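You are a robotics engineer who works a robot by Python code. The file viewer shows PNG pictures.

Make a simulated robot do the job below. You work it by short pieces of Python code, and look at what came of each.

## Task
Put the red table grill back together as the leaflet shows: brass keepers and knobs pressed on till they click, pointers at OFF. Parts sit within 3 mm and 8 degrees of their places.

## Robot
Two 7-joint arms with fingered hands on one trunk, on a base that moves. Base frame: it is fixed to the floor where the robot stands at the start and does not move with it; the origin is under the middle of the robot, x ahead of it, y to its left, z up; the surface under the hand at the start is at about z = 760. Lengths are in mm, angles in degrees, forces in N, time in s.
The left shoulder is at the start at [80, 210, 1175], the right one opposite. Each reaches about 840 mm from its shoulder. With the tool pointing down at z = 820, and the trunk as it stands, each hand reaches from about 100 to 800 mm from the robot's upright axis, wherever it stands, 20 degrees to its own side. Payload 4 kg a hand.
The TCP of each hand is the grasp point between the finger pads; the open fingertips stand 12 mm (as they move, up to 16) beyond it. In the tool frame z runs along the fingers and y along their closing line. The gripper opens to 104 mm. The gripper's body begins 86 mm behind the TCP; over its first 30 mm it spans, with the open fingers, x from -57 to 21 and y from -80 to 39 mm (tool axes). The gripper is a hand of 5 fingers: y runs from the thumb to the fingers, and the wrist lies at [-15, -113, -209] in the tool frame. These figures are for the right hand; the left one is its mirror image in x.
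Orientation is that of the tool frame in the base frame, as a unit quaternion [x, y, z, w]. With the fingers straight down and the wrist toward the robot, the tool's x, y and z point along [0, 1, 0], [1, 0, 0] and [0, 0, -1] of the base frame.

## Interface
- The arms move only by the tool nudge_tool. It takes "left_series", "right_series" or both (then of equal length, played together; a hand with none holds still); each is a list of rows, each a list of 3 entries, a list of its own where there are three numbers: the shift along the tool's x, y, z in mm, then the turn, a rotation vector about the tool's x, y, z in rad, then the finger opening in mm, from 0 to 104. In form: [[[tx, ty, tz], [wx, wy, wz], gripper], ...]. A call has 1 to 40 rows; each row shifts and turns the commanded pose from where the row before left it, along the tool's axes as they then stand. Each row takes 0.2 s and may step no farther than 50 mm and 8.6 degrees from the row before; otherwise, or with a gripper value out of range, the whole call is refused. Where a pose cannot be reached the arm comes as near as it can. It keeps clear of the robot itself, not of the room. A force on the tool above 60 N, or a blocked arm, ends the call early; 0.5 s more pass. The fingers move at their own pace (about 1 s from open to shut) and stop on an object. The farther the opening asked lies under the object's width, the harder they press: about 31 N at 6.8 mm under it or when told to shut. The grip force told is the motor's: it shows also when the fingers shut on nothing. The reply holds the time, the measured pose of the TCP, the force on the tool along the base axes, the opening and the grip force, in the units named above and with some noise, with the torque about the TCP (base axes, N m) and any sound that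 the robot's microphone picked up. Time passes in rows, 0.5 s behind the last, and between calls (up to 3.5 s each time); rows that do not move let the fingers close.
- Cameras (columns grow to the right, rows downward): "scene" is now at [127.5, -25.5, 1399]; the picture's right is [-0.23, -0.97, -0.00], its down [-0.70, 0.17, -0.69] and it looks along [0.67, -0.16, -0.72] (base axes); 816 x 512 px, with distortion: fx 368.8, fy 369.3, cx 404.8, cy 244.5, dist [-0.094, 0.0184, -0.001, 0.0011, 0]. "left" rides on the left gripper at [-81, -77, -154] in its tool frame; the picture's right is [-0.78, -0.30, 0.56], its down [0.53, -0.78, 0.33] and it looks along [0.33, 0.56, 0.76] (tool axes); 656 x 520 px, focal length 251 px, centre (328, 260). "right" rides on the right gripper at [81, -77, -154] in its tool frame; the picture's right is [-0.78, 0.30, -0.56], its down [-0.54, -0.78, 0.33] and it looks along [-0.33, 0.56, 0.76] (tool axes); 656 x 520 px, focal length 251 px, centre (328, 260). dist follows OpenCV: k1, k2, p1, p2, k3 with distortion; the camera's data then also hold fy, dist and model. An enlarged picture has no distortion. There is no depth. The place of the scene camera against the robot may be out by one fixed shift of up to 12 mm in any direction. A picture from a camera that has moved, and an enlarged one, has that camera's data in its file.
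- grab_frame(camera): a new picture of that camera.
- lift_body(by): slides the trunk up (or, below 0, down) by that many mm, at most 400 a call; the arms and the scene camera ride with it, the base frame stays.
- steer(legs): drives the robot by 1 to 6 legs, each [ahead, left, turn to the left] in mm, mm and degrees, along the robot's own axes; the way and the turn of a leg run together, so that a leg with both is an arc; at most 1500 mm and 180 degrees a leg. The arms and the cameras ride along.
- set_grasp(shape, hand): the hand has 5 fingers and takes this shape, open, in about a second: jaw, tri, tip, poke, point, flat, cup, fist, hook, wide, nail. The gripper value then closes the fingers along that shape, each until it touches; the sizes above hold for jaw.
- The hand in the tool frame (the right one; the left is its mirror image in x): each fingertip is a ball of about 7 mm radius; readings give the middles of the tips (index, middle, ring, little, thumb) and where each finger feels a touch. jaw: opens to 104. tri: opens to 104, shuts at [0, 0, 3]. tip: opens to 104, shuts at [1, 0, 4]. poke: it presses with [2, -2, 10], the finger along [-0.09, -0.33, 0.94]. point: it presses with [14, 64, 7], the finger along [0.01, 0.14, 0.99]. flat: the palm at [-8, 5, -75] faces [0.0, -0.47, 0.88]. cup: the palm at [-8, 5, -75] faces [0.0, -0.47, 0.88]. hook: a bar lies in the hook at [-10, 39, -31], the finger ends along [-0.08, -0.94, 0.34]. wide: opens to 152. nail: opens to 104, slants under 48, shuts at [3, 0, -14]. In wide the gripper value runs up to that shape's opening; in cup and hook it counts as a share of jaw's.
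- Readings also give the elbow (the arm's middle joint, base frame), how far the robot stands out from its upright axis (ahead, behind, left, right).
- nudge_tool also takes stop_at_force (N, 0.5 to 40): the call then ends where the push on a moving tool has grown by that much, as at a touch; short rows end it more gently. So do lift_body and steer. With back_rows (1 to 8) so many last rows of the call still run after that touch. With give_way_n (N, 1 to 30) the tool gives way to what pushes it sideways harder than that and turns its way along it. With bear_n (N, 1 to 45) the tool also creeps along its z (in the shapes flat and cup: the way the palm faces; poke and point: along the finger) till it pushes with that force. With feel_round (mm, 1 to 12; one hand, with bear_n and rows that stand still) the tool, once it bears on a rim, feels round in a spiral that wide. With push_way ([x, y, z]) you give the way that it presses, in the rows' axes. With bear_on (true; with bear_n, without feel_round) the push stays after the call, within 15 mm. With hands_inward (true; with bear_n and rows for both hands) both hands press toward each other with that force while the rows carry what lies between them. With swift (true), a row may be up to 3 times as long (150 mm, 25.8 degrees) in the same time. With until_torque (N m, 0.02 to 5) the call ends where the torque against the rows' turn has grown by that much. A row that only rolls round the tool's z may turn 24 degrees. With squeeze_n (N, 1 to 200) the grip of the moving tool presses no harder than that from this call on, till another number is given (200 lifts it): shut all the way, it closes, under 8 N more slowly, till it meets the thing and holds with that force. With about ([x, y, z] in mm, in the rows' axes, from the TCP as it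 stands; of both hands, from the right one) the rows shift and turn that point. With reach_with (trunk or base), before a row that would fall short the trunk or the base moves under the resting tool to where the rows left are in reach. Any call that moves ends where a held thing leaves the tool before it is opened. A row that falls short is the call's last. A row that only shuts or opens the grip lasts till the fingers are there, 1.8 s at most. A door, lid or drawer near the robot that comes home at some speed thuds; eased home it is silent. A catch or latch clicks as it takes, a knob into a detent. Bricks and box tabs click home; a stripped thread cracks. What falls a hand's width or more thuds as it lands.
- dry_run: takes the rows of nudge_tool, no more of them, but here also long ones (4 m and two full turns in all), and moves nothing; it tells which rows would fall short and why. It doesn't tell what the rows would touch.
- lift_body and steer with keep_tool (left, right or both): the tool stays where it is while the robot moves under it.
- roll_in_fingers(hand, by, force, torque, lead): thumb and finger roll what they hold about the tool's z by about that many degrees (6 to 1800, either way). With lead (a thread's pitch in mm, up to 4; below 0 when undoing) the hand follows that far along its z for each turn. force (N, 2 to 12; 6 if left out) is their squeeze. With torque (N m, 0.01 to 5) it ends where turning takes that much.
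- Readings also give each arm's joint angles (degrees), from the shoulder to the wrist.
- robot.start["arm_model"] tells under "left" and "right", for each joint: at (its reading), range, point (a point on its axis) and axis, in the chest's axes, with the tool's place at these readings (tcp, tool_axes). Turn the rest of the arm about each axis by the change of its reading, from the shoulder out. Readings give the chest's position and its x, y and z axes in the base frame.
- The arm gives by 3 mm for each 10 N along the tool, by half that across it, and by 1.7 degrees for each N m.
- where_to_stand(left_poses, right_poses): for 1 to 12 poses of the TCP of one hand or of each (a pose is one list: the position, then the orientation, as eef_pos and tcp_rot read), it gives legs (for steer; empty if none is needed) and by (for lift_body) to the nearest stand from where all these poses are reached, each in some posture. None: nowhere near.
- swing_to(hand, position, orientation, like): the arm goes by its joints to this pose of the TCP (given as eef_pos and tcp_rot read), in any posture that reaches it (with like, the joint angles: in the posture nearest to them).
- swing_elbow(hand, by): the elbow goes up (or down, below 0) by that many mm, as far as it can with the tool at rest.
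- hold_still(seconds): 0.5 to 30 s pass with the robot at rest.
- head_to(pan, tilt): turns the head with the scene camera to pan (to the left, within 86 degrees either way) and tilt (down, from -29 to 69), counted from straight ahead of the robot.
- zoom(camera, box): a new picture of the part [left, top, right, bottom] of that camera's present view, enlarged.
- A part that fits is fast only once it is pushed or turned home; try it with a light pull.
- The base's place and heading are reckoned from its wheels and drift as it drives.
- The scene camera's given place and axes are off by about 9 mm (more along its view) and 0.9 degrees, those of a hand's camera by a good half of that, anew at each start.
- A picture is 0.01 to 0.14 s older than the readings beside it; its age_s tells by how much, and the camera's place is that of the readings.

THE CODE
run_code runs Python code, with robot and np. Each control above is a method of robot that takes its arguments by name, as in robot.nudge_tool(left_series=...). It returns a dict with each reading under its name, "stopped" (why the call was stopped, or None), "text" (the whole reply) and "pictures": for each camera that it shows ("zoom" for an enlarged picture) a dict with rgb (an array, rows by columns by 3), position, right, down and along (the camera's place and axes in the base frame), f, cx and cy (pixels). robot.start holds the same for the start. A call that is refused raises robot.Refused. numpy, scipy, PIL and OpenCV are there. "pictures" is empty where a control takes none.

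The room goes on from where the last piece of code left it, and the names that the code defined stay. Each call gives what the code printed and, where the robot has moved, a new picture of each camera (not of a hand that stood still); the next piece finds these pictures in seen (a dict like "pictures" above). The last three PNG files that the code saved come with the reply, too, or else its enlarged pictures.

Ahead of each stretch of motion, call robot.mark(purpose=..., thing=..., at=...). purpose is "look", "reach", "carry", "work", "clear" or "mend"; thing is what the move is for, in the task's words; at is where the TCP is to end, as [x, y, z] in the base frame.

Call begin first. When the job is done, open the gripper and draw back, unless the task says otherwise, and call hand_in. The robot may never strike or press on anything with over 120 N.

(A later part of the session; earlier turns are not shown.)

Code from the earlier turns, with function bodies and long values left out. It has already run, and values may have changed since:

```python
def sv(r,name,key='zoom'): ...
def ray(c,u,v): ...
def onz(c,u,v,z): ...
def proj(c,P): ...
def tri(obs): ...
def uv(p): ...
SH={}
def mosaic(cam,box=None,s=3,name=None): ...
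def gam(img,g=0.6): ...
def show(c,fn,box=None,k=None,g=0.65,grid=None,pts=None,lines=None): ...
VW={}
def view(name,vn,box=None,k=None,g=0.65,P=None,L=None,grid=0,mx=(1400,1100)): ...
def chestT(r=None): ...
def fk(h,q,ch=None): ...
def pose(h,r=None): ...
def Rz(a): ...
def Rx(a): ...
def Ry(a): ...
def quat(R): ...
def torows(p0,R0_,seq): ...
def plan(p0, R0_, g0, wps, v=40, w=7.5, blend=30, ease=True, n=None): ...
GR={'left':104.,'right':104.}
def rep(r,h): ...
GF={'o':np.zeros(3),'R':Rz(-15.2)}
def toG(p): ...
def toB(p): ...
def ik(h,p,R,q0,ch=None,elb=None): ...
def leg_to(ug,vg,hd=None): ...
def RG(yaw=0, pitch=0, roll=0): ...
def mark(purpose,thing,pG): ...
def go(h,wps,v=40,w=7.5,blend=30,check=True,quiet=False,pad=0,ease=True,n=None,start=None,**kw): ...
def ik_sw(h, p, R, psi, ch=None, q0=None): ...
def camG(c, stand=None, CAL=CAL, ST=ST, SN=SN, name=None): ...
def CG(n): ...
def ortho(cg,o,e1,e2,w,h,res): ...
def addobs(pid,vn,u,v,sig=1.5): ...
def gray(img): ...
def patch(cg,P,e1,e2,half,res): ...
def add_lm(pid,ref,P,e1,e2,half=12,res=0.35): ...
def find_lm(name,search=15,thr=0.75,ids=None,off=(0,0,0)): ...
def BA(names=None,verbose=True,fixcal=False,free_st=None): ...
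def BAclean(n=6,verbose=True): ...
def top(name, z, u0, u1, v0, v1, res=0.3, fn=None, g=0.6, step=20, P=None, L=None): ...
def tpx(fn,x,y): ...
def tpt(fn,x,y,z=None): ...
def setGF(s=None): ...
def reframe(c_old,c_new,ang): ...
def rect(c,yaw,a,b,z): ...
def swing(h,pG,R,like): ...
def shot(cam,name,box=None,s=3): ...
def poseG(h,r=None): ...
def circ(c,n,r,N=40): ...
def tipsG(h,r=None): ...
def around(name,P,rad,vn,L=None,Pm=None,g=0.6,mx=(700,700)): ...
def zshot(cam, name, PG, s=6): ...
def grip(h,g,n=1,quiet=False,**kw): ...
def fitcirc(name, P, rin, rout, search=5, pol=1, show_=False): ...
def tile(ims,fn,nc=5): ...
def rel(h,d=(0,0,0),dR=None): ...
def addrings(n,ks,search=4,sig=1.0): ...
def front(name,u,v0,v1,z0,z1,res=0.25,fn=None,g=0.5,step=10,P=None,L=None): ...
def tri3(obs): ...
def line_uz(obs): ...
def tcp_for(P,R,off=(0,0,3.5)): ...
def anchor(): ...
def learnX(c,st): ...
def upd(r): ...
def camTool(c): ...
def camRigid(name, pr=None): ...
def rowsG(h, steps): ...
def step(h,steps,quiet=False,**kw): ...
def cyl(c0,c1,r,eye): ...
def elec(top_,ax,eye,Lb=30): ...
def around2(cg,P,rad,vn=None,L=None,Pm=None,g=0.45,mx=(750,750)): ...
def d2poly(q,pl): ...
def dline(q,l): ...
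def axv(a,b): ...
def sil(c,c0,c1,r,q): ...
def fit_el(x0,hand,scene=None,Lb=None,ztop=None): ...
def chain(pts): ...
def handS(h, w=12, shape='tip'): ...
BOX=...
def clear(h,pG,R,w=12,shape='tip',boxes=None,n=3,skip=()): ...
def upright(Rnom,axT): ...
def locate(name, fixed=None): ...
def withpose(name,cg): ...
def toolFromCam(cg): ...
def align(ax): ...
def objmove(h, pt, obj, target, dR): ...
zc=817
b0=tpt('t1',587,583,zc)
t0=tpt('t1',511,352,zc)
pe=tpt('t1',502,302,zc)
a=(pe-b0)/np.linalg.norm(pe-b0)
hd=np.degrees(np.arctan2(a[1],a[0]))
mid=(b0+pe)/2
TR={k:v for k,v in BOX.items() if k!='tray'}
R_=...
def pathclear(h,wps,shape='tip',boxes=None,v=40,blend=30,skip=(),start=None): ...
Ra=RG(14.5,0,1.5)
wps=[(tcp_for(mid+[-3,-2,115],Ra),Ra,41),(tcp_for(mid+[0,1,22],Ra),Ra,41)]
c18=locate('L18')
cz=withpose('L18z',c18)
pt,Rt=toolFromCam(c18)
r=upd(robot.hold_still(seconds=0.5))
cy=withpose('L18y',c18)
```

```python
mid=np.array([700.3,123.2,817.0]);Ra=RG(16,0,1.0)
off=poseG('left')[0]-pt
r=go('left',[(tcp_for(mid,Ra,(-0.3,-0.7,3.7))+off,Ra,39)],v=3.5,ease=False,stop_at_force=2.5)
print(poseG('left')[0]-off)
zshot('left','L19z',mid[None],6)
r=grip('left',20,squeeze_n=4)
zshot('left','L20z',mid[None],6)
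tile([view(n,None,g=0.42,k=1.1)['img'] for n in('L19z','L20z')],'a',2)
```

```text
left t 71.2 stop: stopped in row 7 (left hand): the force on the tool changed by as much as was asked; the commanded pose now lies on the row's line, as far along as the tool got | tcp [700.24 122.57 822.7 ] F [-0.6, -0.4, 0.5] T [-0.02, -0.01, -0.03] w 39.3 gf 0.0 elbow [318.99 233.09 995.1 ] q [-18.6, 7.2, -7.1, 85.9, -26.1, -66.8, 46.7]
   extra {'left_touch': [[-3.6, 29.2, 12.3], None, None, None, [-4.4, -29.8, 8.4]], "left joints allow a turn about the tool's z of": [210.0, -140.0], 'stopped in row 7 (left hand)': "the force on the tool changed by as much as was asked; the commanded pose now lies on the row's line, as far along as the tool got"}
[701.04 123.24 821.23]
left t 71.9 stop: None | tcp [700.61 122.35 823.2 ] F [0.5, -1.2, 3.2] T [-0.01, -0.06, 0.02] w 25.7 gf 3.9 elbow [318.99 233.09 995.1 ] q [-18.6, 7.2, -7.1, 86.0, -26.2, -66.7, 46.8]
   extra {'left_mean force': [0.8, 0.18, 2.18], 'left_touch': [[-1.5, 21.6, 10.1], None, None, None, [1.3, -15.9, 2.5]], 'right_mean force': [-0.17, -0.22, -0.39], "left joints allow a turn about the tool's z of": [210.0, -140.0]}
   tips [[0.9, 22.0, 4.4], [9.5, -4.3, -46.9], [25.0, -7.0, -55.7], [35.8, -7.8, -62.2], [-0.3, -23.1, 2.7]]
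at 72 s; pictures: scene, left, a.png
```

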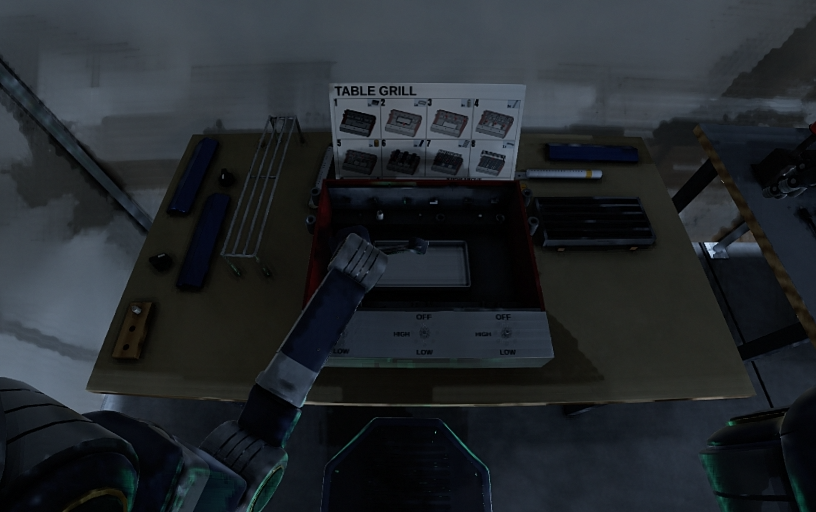

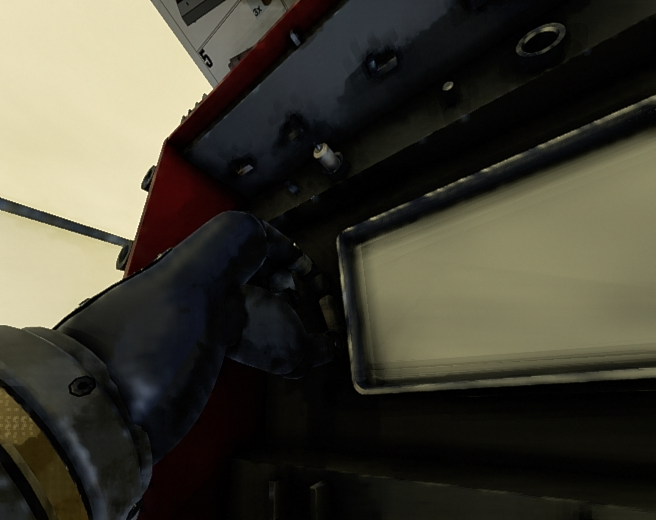

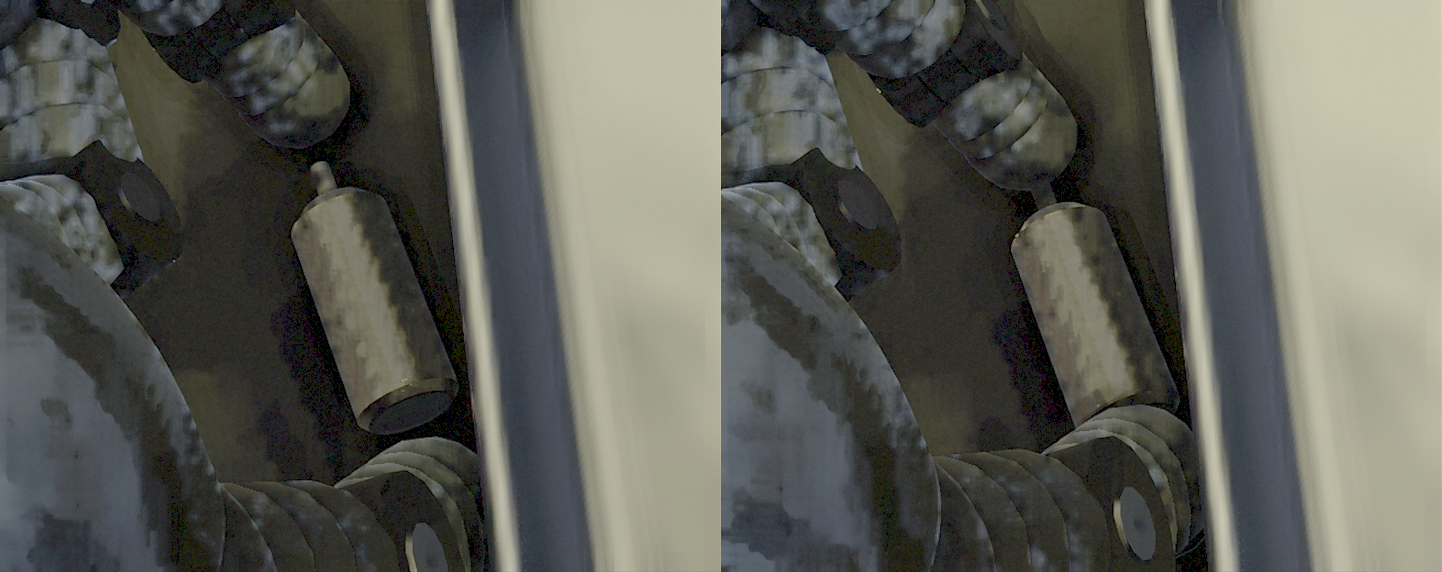

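```python
r=step('left',[([0,0.3,2],None,20),([0,0.7,4],None,20)]);print(r['left_fingertips'],r.get('left_touch'))
zshot('left','L21z',mid[None]+[0,0,6],6)
tile([view(n,None,g=0.42,k=1.1)['img'] for n in('L20z','L21z')],'a',2)
```

```text
left t 72.9 stop: stopped in row 2 (left hand): the held thing left the tool; the commanded pose is now the measured one | tcp [698.4  123.76 824.4 ] F [-1.3, -0.2, 0.1] T [0.03, 0.0, -0.03] w 19.7 gf 3.7 elbow [319.07 236.51 996.1 ] q [-18.6, 7.1, -7.1, 86.6, -26.1, -67.3, 46.4]
   extra {"left joints allow a turn about the tool's z of": [210.0, -140.0], 'stopped in row 2 (left hand)': 'the held thing left the tool; the commanded pose is now the measured one'}
[[-0.6, 13.0, 2.5], [7.0, -4.0, -50.4], [25.9, -7.3, -58.9], [36.2, -7.9, -65.3], [0.8, -15.4, 2.2]] None
at 73 s; pictures: scene, left, a.png
```

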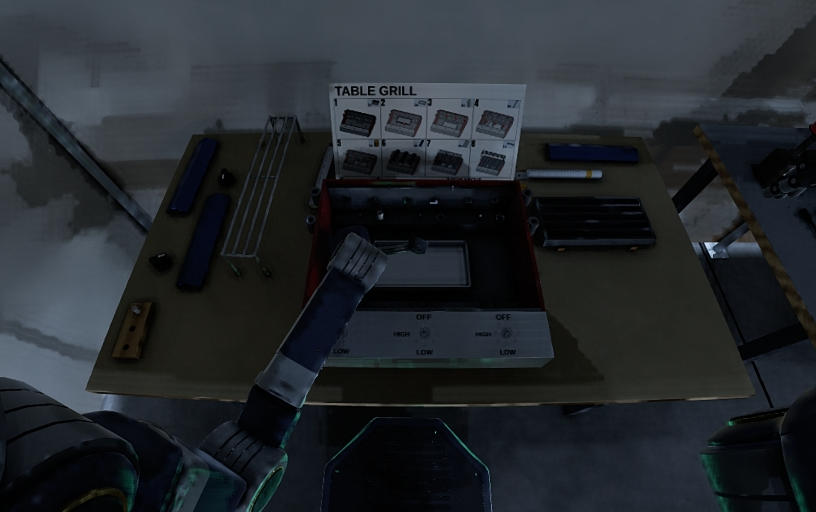

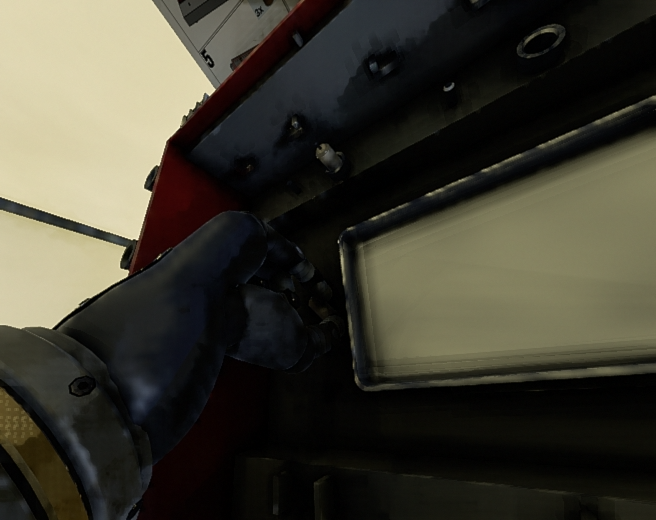

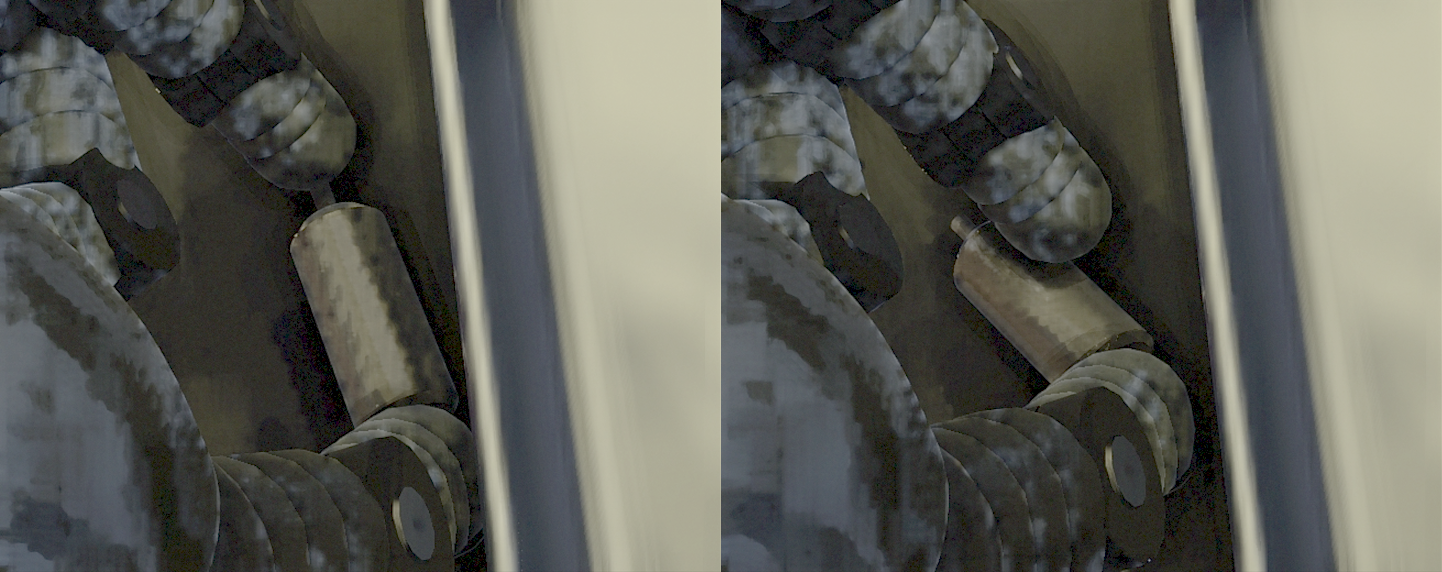

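```python
r=upd(robot.hold_still(seconds=1.0));rep(r,'left');print(r['left_fingertips'])
zshot('left','L22z',mid[None],6);shot('left','L22',[340,20,558,193],3);addrings('L22',['ringM','pegM'])
c22=locate('L22');cz=withpose('L22z',c22);pt,Rt=toolFromCam(c22);print(pt,poseG('left')[0])
top(cz,zc,665,735,100,170,0.08,'t2',g=0.4,step=10);
```

```text
left t 73.9 stop: None | tcp [698.52 123.69 824.5 ] F [-0.1, -0.3, 0.3] T [0.0, 0.0, 0.01] w 21.8 gf 0.1 elbow [319.07 236.51 996.1 ] q [-18.6, 7.1, -7.1, 86.6, -26.1, -67.3, 46.4]
   extra {'left_mean force': [-0.17, 0.03, 0.2], 'right_mean force': [-0.18, -0.13, 0.05]}
[[0.4, 17.8, 4.3], [9.0, -4.3, -47.5], [25.1, -6.6, -55.6], [35.8, -8.0, -62.1], [-0.1, -17.7, 2.6]]
L22 ringM [0.6 0.4 0. ] 45; L22 pegM [0.8 0.8 0. ] 61; 
locate L22 2 pts, shift [ 1.31 -0.13  0.14  0.06 -0.02 -0.07] med res 0.22 max 1.3
[700.03 123.55 824.7 ] [698.52 123.69 824.5 ]
at 74 s; pictures: scene, t2.png
```

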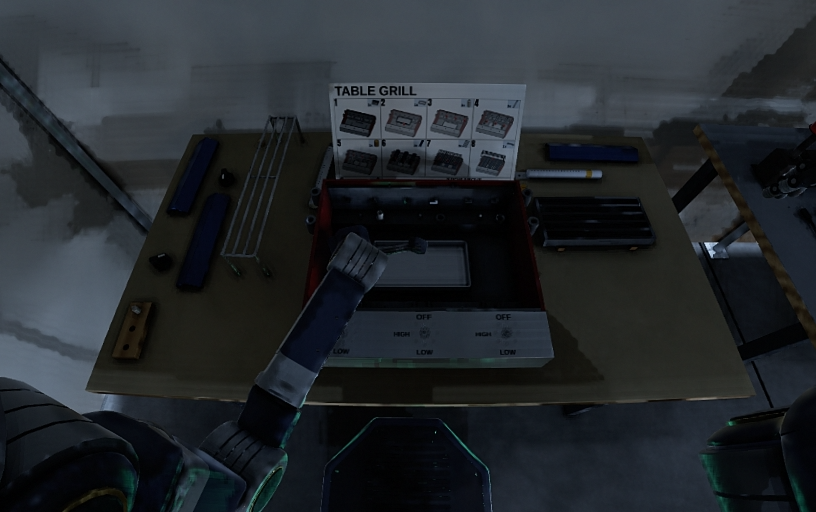

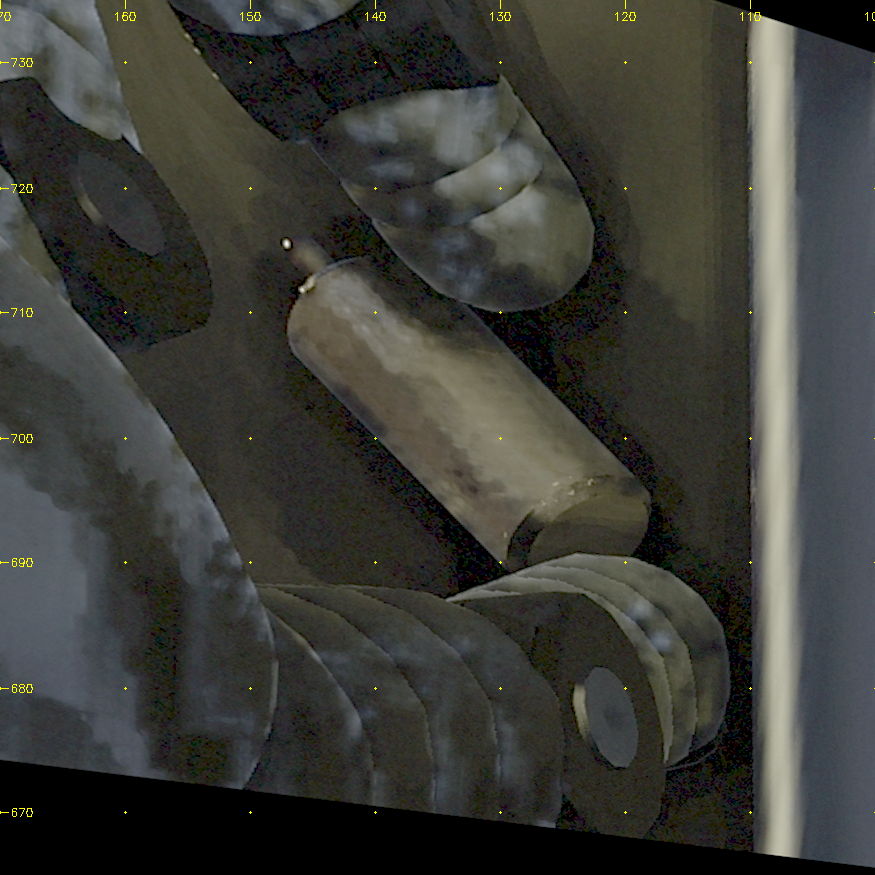

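```python
b0=tpt('t2',585,540,zc);pe=tpt('t2',296,247,zc);a=(pe-b0)/np.linalg.norm(pe-b0);hd=np.degrees(np.arctan2(a[1],a[0]));print(b0,pe,hd,np.linalg.norm(pe-b0))
pin=b0+a*18.5;pin[2]=817.5;print(pin)
BOX['floor']=([560,-195,760],[829,195,810])
R1_=RG(hd+90,-2.5,0)
wps=[([699,119,850],RG(20,0,0),22),([700,116,856],RG(75,0,0),22),(tcp_for(pin+[0,0,22],R1_),R1_,22)]
print(pathclear('left',wps,v=25,blend=8,skip=('floor',)));print(clear('left',tcp_for(pin,R1_),R1_,22,n=4))
p,R=pose('left');seq=plan(p,R,20,[(toB(w[0]),w[1],w[2]) for w in wps],25,8,8);print(len(seq),robot.dry_run(left_series=torows(p,R,seq))['text'][:300])
for yw,ln,vv in((110,2,134),(90,6,134),(70,12,135),(50,16,137),(30,19,141),(8,22,149)):
    R_=RG(yw,-2.5,ln);print(yw,ln,clear('left',tcp_for([704,vv,821],R_),R_,12,n=3,skip=('floor',)))
for ln in(30,40,45,50):
    R_=RG(8,-2.5,ln);print(ln,clear('left',tcp_for([704,149,817.5],R_),R_,18,n=4))
for psi in(0,40): a_=ik_sw('left',toB(tcp_for([704,149,817.5],R_)),R_,psi);print('  ',psi,None if a_ is None else (a_[0].round(),round(a_[1],1),toG(a_[2]).round()))
```

```text
[691.8 123.2 817. ] [715.24 146.32 817.  ] 44.606220773913215 32.9236692973307
[704.97 136.19 817.5 ]
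((4.6, 'ribL', [0.0, -17.0, 3.0]), [699.0, 123.0, 827.0])
[(-0.6, 'floor', [-0.0, 18.0, 4.0]), (7.2, 'ribL', [0.0, -21.0, -4.0]), (7.6, 'tray', [0.0, -28.0, -19.0]), (18.5, 'wallL', [-5.0, 24.0, -85.0])]
18 every row is in reach
left fingertips at the last pose, as now bent (base frame): [[698.0, -128.0, 839.0], [700.0, -148.0, 892.0], [688.0, -159.0, 900.0], [679.0, -165.0, 906.0], [716.0, -158.0, 842.0]]
110 2 [(4.9, 'tray', [0.0, -24.0, -19.0]), (6.5, 'ribL', [0.0, -17.0, -4.0]), (15.1, 'wallL', [-5.0, 24.0, -85.0])]
90 6 [(3.5, 'tray', [0.0, -24.0, -19.0]), (5.6, 'ribL', [0.0, -17.0, -4.0]), (16.0, 'wallL', [40.0, 24.0, -85.0])]
70 12 [(3.9, 'tray', [0.0, -24.0, -19.0]), (6.7, 'ribL', [0.0, -17.0, -4.0]), (9.5, 'wallL', [40.0, 24.0, -85.0])]
50 16 [(6.9, 'tray', [0.0, -24.0, -19.0]), (10.1, 'ribL', [0.0, -17.0, -4.0]), (10.4, 'wallL', [40.0, 24.0, -85.0])]
30 19 [(9.0, 'wallL', [45.0, 22.0, -44.0]), (13.1, 'tray', [0.0, -27.0, -25.0]), (16.4, 'ribL', [0.0, -20.0, -12.0])]
8 22 [(9.6, 'wallL', [45.0, 22.0, -44.0]), (25.6, 'tray', [0.0, -30.0, -31.0]), (28.2, 'ribL', [0.0, -20.0, -12.0])]
30 [(-0.7, 'floor', [-0.0, 16.0, 4.0]), (18.1, 'tray', [0.0, -34.0, -38.0]), (18.2, 'wallL', [45.0, 22.0, -44.0]), (23.0, 'ribL', [0.0, -29.0, -25.0])]
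40 [(-0.8, 'floor', [-0.0, 16.0, 4.0]), (10.7, 'tray', [0.0, -36.0, -44.0]), (18.0, 'ribL', [0.0, -29.0, -25.0]), (29.3, 'wallL', [45.0, 22.0, -44.0])]
45 [(-0.9, 'floor', [-0.0, 16.0, 4.0]), (6.7, 'tray', [0.0, -36.0, -44.0]), (15.5, 'ribL', [0.0, -31.0, -31.0]), (22.1, 'front', [15.0, -113.0, -209.0])]
50 [(-0.9, 'floor', [-0.0, 16.0, 4.0]), (2.6, 'tray', [0.0, -36.0, -44.0]), (12.5, 'ribL', [0.0, -31.0, -31.0]), (14.6, 'front', [15.0, -113.0, -209.0])]
   0 (array([-38.,  26.,  -0.,  52., -57., -86.,  37.]), np.float64(0.1), array([ 389.,  169., 1017.]))
   40 (array([ -9.,  35., -62.,  52., -21., -97.,  51.]), np.float64(0.0), array([ 465.,  230., 1044.]))
at 74 s; pictures: scene
```

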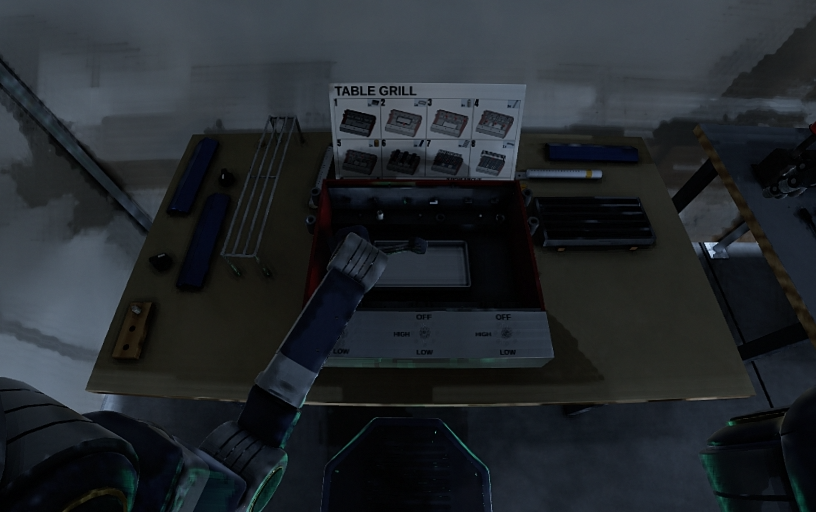

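```python
R1_=RG(hd+90,3,9)
wps=[([699,119,850],RG(20,0,0),22),([700,117,856],RG(75,2,6),22),(tcp_for(pin+[0,0,20],R1_),R1_,22)]
print(pathclear('left',wps,v=25,blend=8,skip=('floor',)));print(clear('left',tcp_for(pin,R1_),R1_,22,n=4))
mark('mend','electrode',pin)
r=go('left',wps,v=25,w=8,blend=8)
zshot('left','L23z',pin[None],6);cr=camRigid('L23z')
top(cr,zc,675,735,105,165,0.07,'t2',g=0.4,step=5,L=elec(pe-5.1*a,a,cr['position'],27.8));
```

```text
((3.7, 'tray', [0.0, -18.0, 3.0]), [702.0, 124.0, 850.0])
[(-0.9, 'floor', [0.0, -18.0, 3.0]), (7.0, 'ribL', [0.0, -21.0, -4.0]), (7.2, 'back2', [-81.0, -77.0, -154.0]), (7.7, 'tray', [0.0, -30.0, -25.0])]
left t 78.6 stop: None | tcp [706.45 136.17 841.4 ] F [-0.1, -0.1, -0.4] T [0.03, 0.0, 0.0] w 22.8 gf 0.0 elbow [ 526.09  144.67 1119.1 ] q [-21.4, 57.3, 17.3, 15.8, -27.5, -111.5, 148.2]
   extra {"left joints allow a turn about the tool's z of": [280.0, -10.0]}
at 79 s; pictures: scene, left, t2.png
```

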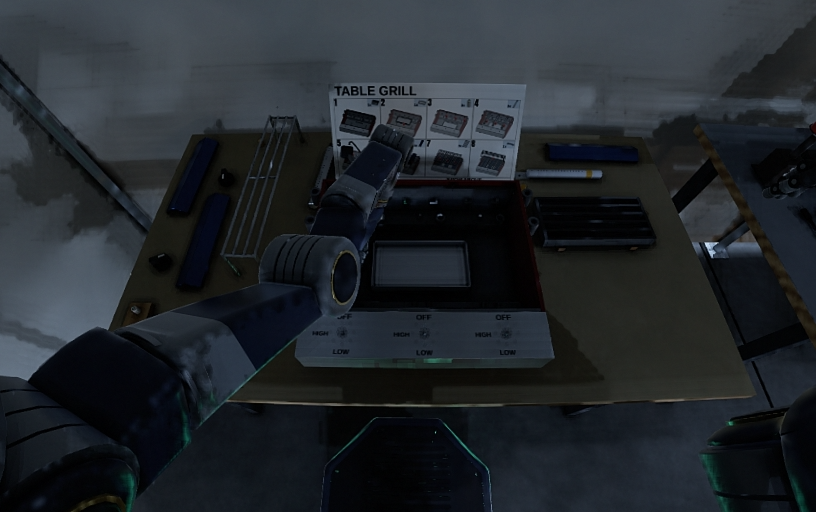

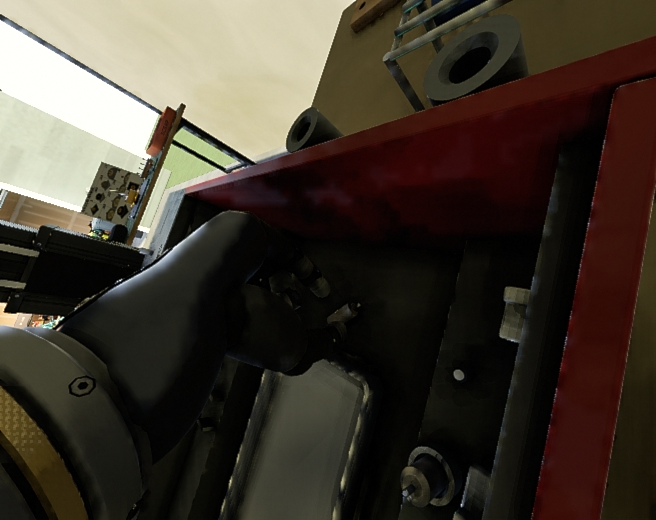

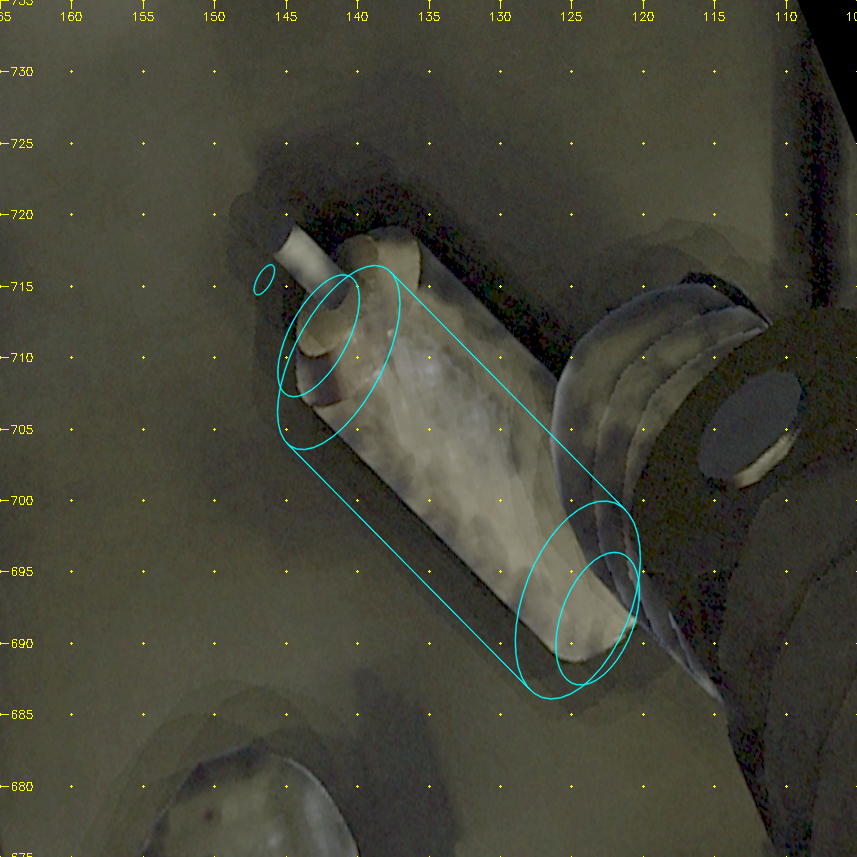

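```python
shot('left','L23b',[0,170,218,343],3);view('L23b','l23b',g=0.6,mx=(900,900))
pe=tpt('t2',287,241,816);print(pe);pin=pe-a*15.0;pin[2]=816.0;print(pin)
R1_=RG(hd+90,3,5)
r=go('left',[(tcp_for(pin-[0,0,1],R1_,(0,-0.6,3.6)),R1_,21)],v=3.5,ease=False,stop_at_force=2.5)
print(r.get('left_touch'))
r=grip('left',0,squeeze_n=5)
zshot('left','L24z',pin[None],6);view('L24z','e1',g=0.42,k=1.4);
```

```text
[717.37 144.88 816.  ]
[706.69 134.34 816.  ]
left t 80.7 stop: stopped in row 7 (left hand): the force on the tool changed by as much as was asked; the commanded pose now lies on the row's line, as far along as the tool got | tcp [707.73 134.73 822.8 ] F [0.3, -0.4, 0.5] T [-0.04, -0.01, 0.0] w 23.0 gf 0.0 elbow [ 524.41  139.   1121.8 ] q [-21.9, 57.8, 16.6, 11.2, -28.1, -106.7, 152.7]
   extra {'left_touch': [None, None, None, None, [-3.7, -22.5, 12.4]], "left joints allow a turn about the tool's z of": [280.0, 0.0], 'stopped in row 7 (left hand)': "the force on the tool changed by as much as was asked; the commanded pose now lies on the row's line, as far along as the tool got"}
[None, None, None, None, [-3.7, -22.5, 12.4]]
left t 82.3 stop: None | tcp [707.22 134.71 822.7 ] F [0.2, -0.3, 0.9] T [-0.04, 0.01, 0.0] w 9.1 gf 4.8 elbow [ 523.54  139.61 1119.  ] q [-21.9, 57.6, 16.6, 11.5, -28.0, -106.8, 152.7]
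   extra {'left_mean force': [0.08, -0.02, 0.58], 'left_touch': [[-0.7, 5.2, 5.2], None, None, None, [-0.9, -4.9, 4.8]], 'right_mean force': [-0.06, -0.05, -0.17], "left joints allow a turn about the tool's z of": [280.0, 0.0]}
   tips [[-0.8, 8.9, 4.5], [8.9, -3.0, -51.6], [24.9, -6.6, -60.7], [36.4, -7.7, -66.3], [-0.2, -11.9, 1.8]]
at 82 s; pictures: scene, left, l23b.png, e1.png
```

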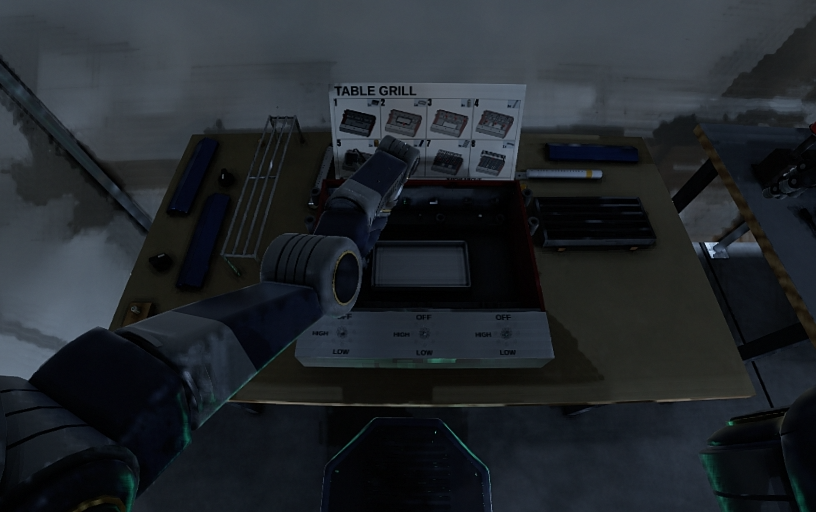

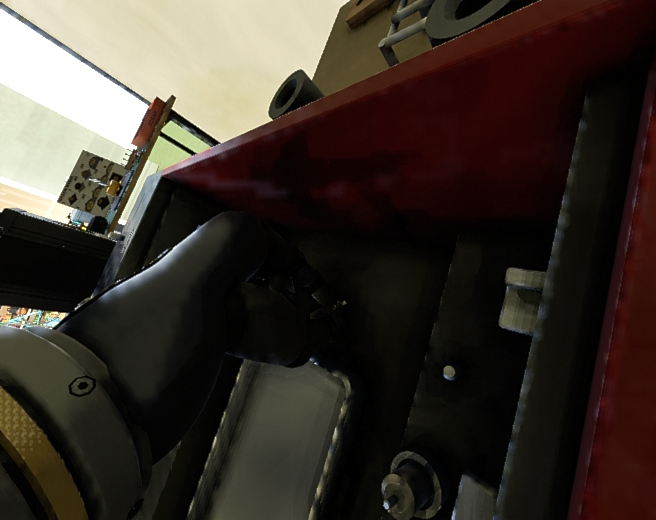

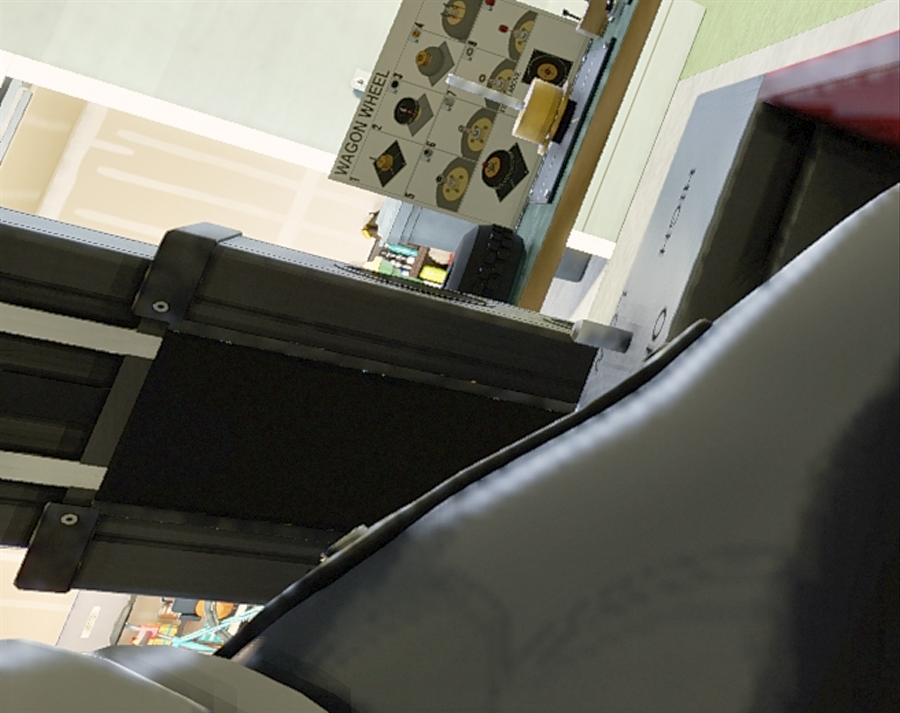

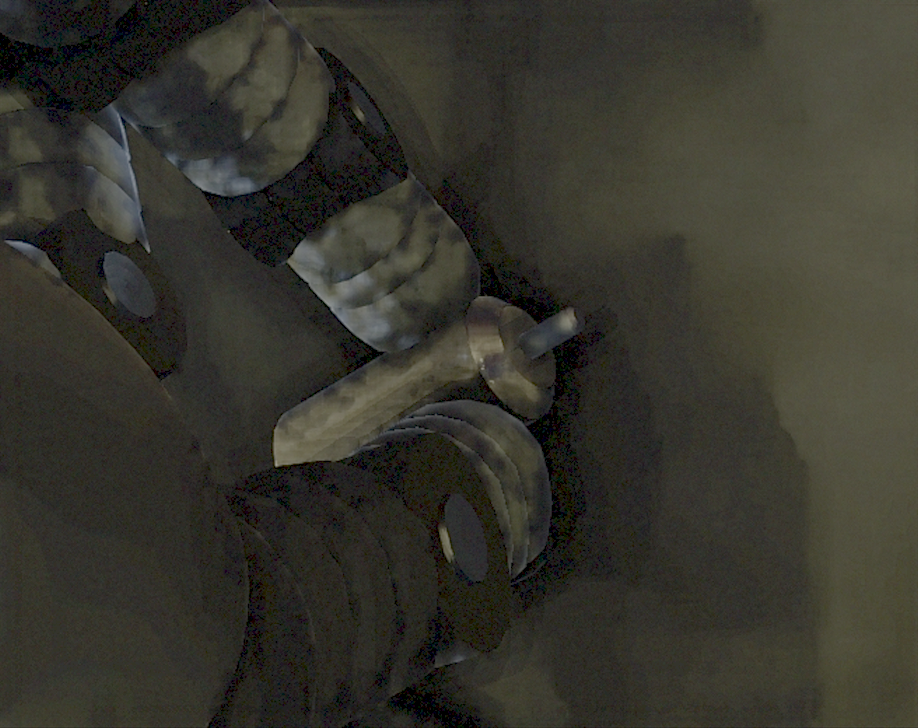

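```python
p,R=poseG('left');c0=p+R@[0,-0.6,3.6];z1=c0[2]+3
wps=[]
for yw,ln,uu,vv,zz in((hd+88,5,c0[0],c0[1],z1-0.5),(110,7,706,135,z1),(90,9,705,135,z1),(70,13,705,135,z1),(50,16,704,137,z1),(30,19,704,141,z1),(8,21,704,148,z1-0.5)):
    R_=RG(yw,3,ln);wps.append((tcp_for([uu,vv,zz],R_,(0,-0.6,3.6)),R_,0))
print(pathclear('left',wps,v=8,blend=2,skip=('floor',)))
r=go('left',wps,v=8,w=8.3,blend=2,ease=False)
print(r.get('left_touch'))
m=tipsG('left')[[0,4]].mean(0);zshot('left','L25z',m[None],6);view('L25z','e1',g=0.42,k=1.4);
```

```text
((3.3, 'tray', [0.0, -22.0, -19.0]), [706.0, 135.0, 826.0])
left t 86.5 stop: None | tcp [704.29 147.38 826.  ] F [0.0, -0.4, -0.2] T [-0.02, 0.01, -0.01] w 9.3 gf 5.2 elbow [333.14 235.05 997.6 ] q [-18.2, 10.3, -13.8, 80.6, -39.0, -72.8, 40.2]
   extra {'left_touch': [[-0.3, 5.2, 5.2], None, None, None, [-0.6, -5.6, 4.6]], "left joints allow a turn about the tool's z of": [170.0, -100.0]}
[[-0.3, 5.2, 5.2], None, None, None, [-0.6, -5.6, 4.6]]
at 87 s; pictures: scene, left, e1.png
```

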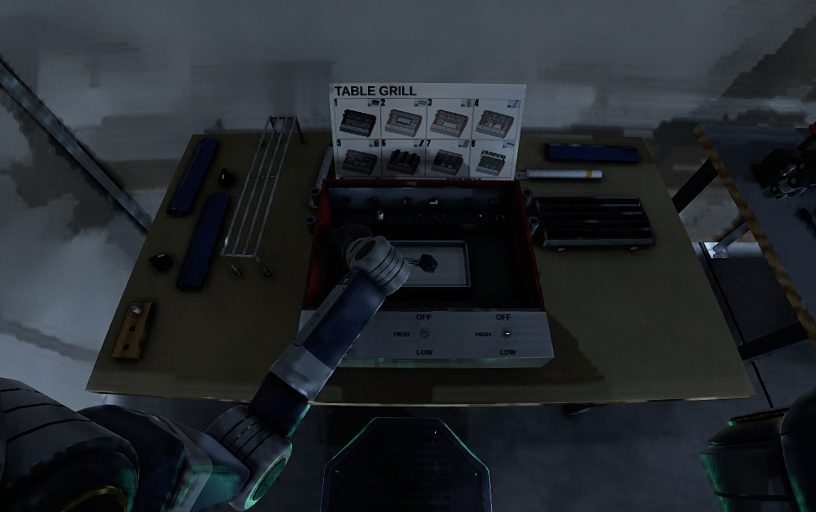

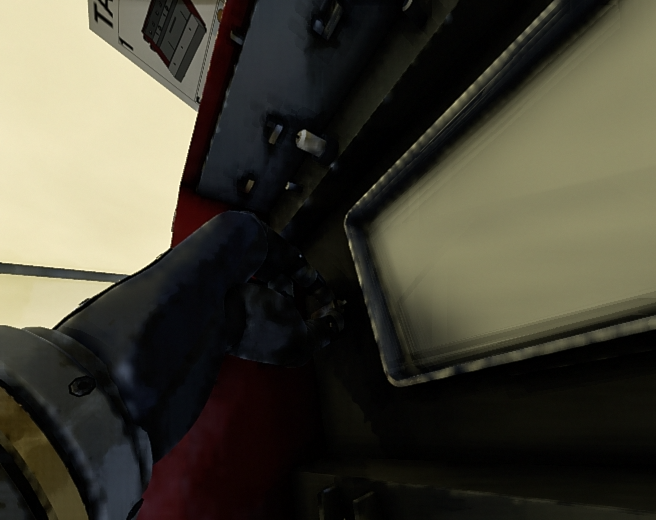

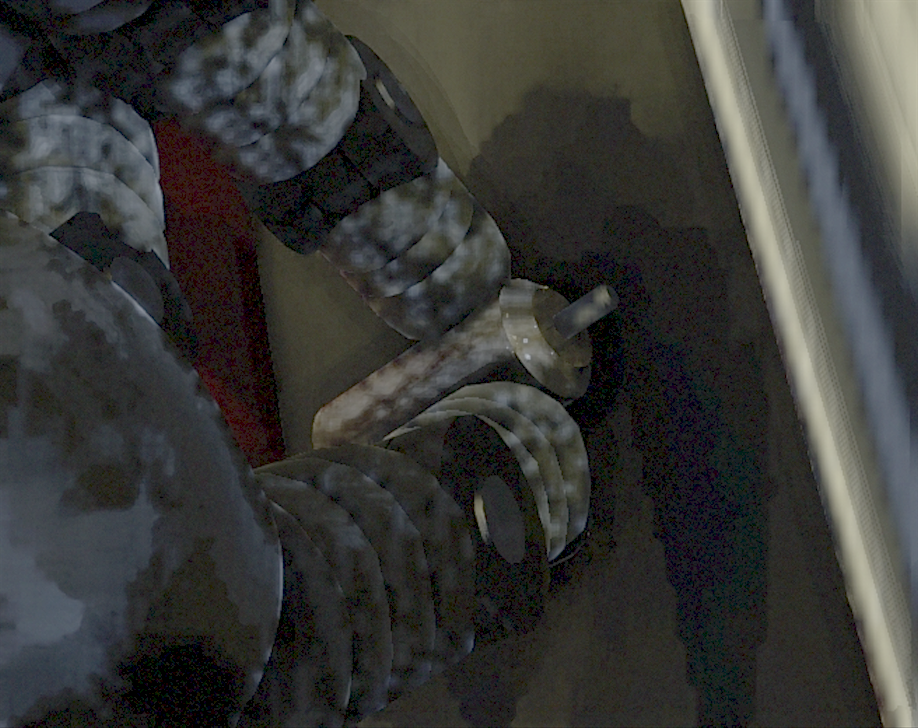

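```python
r=step('left',[([0,0,-1.5],None,0),([0,0,-1],None,0),([0,0,0],None,17),([0,0,0],None,17)],quiet=True)
p,R=poseG('left');c0=p+R@[0,-0.6,3.6];print(c0)
R2=RG(8,2,45)
r=go('left',[(tcp_for(c0+[0,0,0.5],R2,(0,-0.6,3.6)),R2,18)],w=6,ease=False)
m=tipsG('left')[[0,4]].mean(0);print(m,r.get('left_touch'),r['left_fingertips']);zshot('left','L26z',m[None],6);cr=camRigid('L26z')
top(cr,816.5,m[0]-25,m[0]+25,m[1]-25,m[1]+35,0.07,'t2',g=0.4,step=5,P=[[*m[:2],816.5]]);view('L26z','e1',g=0.42,k=1.4);
```

```text
[703.03 148.74 820.41]
left t 89.5 stop: None | tcp [703.61 146.38 823.6 ] F [0.1, -0.3, -0.1] T [-0.02, 0.02, 0.01] w 14.1 gf 0.1 elbow [ 385.85  200.33 1007.8 ] q [-26.1, 21.7, -19.2, 59.6, -50.0, -87.5, 43.0]
   extra {"left joints allow a turn about the tool's z of": [130.0, -50.0]}
[702.44 148.25 820.84] None [[-0.3, 14.4, 3.8], [8.7, -2.9, -54.7], [25.4, -4.9, -63.7], [37.0, -6.4, -67.9], [-0.7, -16.4, 2.9]]
at 89 s; pictures: scene, left, t2.png, e1.png
```

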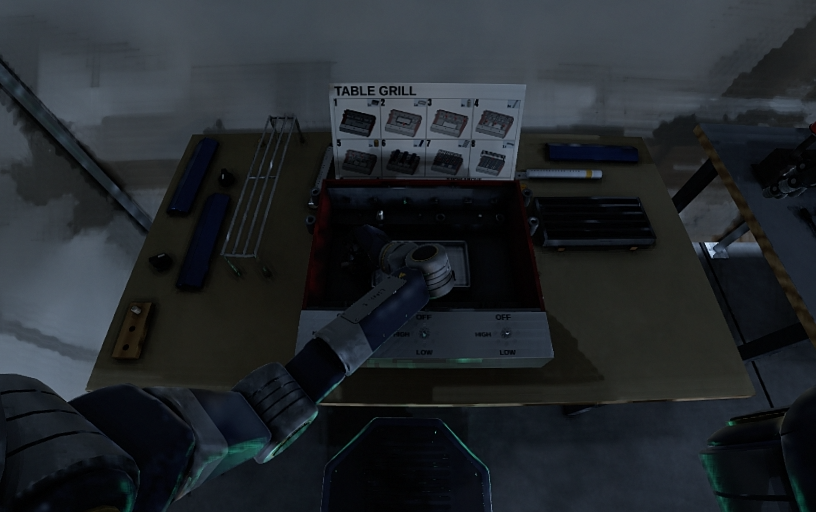

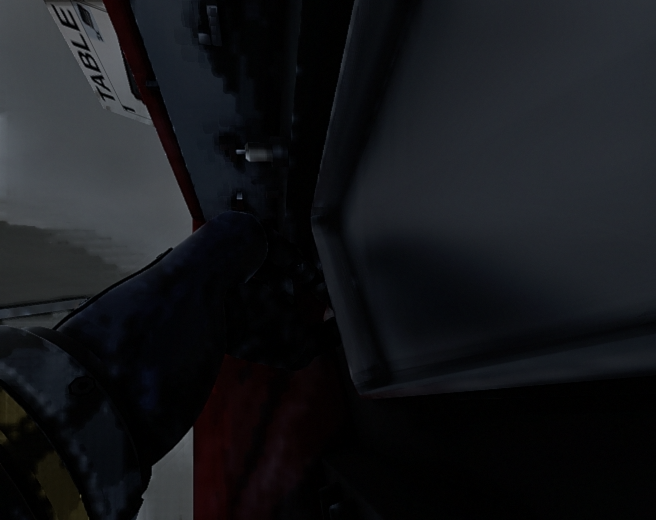

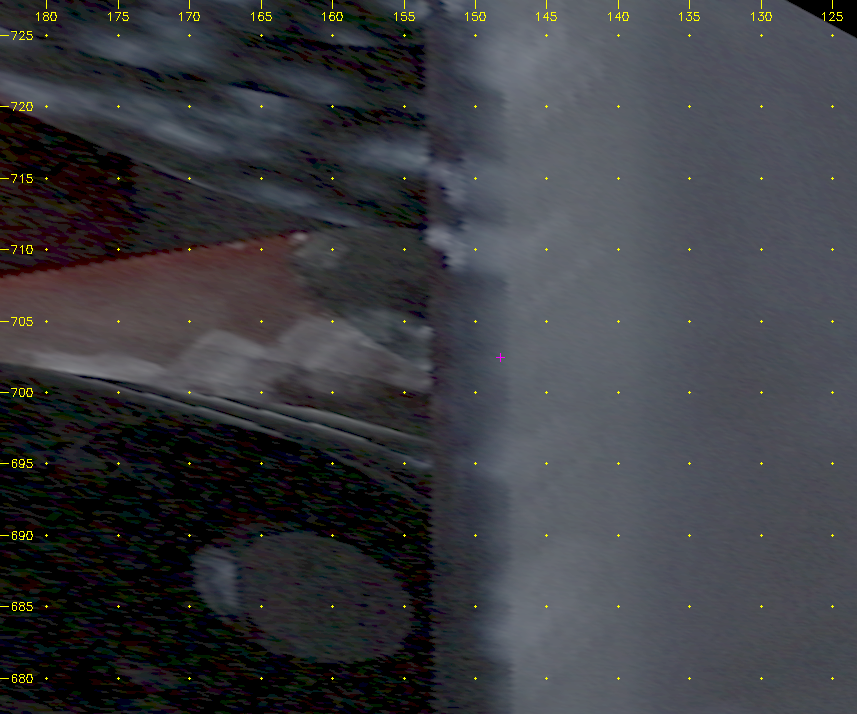

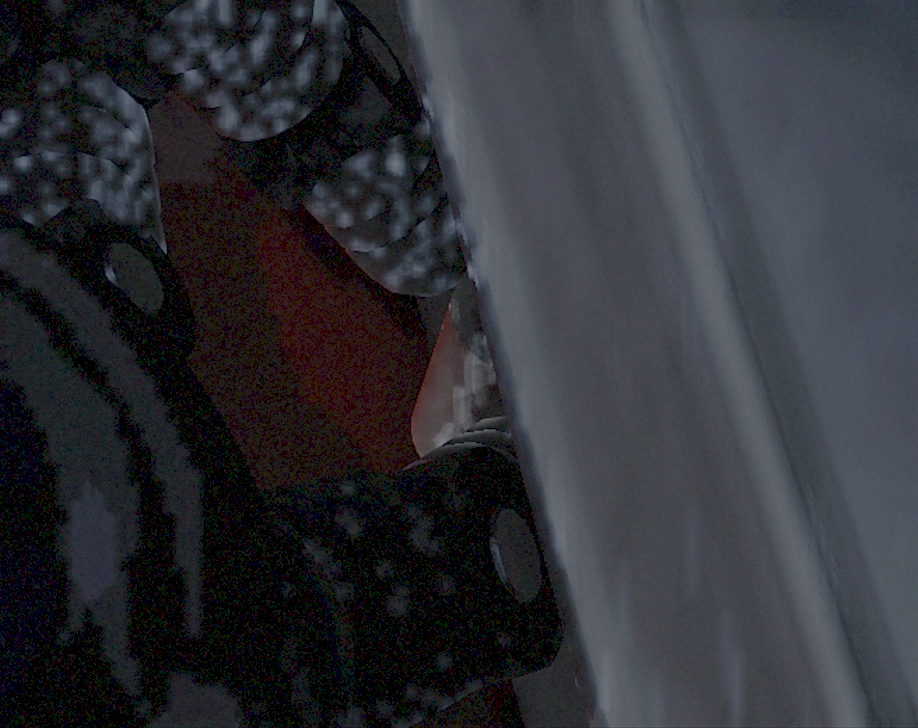

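```python
cs=zshot('scene','S26z',m[None],6)
acc=cs['rgb'].astype(np.float32)
for i in range(3): acc+=zshot('scene','S26z',m[None],6)['rgb']
SH['S26z']['rgb']=(acc/4).astype(np.uint8)
T=tipsG('left');cs=CG('S26z')
top(cs,816.5,m[0]-35,m[0]+35,m[1]-40,m[1]+45,0.09,'t2',g=0.33,step=5,L=[circ(t,t-cs['position'],7) for t in T[[0,4]]]);
```

```text
at 89 s; pictures: t2.png
```

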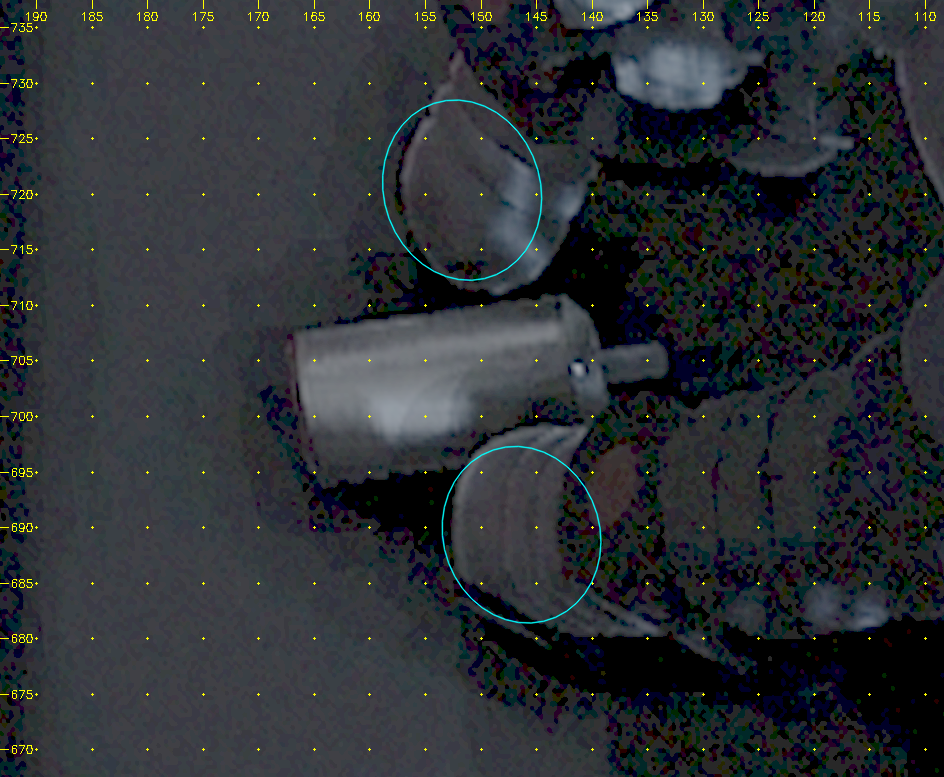

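```python
r=step('left',[([0.2,0.9,-1.5],None,18),([0,0,-1.5],None,18),([0,0,-1.5],None,18),([0,0,-1],None,18)],stop_at_force=2.5);print(r.get('left_touch'))
r=grip('left',0,squeeze_n=6)
r=step('left',[([0,0,3],None,0),([0,0,6],None,0),([0,-1,10],None,0),([0,-3,12],None,0)]);print(r.get('left_touch'))
m=tipsG('left')[[0,4]].mean(0)
zshot('left','L27z',m[None],6);zshot('scene','S27z',m[None],6)
cr=camRigid('L27z');cs=CG('S27z')
VW['e0']=around2(cr,m,20,g=0.38);VW['e1']=around2(cs,m+[0,5,0],28,g=0.36);tile([VW['e0']['img'],VW['e1']['img']],'a',2)
```

```text
left t 90.7 stop: stopped in row 3 (left hand): the force on the tool changed by as much as was asked; the commanded pose now lies on the row's line, as far along as the tool got | tcp [704.24 147.57 820.2 ] F [1.2, -0.8, 1.4] T [0.03, -0.02, 0.0] w 17.6 gf 0.1 elbow [ 390.66  203.79 1009.9 ] q [-26.1, 21.9, -19.1, 59.0, -49.9, -87.2, 43.3]
   extra {'left_touch': [None, None, None, None, [-2.5, -19.7, 11.8]], "left joints allow a turn about the tool's z of": [130.0, -50.0], 'stopped in row 3 (left hand)': "the force on the tool changed by as much as was asked; the commanded pose now lies on the row's line, as far along as the tool got"}
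[None, None, None, None, [-2.5, -19.7, 11.8]]
left t 92.0 stop: None | tcp [705.57 147.18 820.7 ] F [0.0, 0.0, 0.6] T [-0.02, 0.0, 0.02] w 9.8 gf 2.6 elbow [ 385.71  200.09 1011.5 ] q [-26.0, 21.7, -19.1, 59.2, -50.0, -87.0, 43.3]
   extra {'left_mean force': [0.19, -0.05, 0.63], 'left_touch': [[-0.9, 3.8, 4.0], None, None, None, [-2.2, -9.6, 5.6]], 'right_mean force': [0.07, 0.05, -0.12], "left joints allow a turn about the tool's z of": [130.0, -50.0]}
   tips [[-1.5, 8.7, 4.3], [8.0, -4.0, -52.5], [24.6, -5.7, -59.7], [35.7, -6.9, -65.7], [0.1, -12.9, 1.1]]
left t 93.1 stop: None | tcp [704.57 143.32 851.9 ] F [-0.5, -1.1, 0.2] T [0.0, 0.01, -0.01] w 9.7 gf 2.7 elbow [ 387.8   202.46 1009.5 ] q [-25.9, 21.8, -19.1, 65.1, -49.9, -90.7, 38.6]
   extra {'left_touch': [[-2.0, 4.6, 3.8], None, None, None, [-2.0, -7.5, 4.0]], "left joints allow a turn about the tool's z of": [140.0, -60.0]}
[[-2.0, 4.6, 3.8], None, None, None, [-2.0, -7.5, 4.0]]
at 93 s; pictures: scene, left, a.png
```

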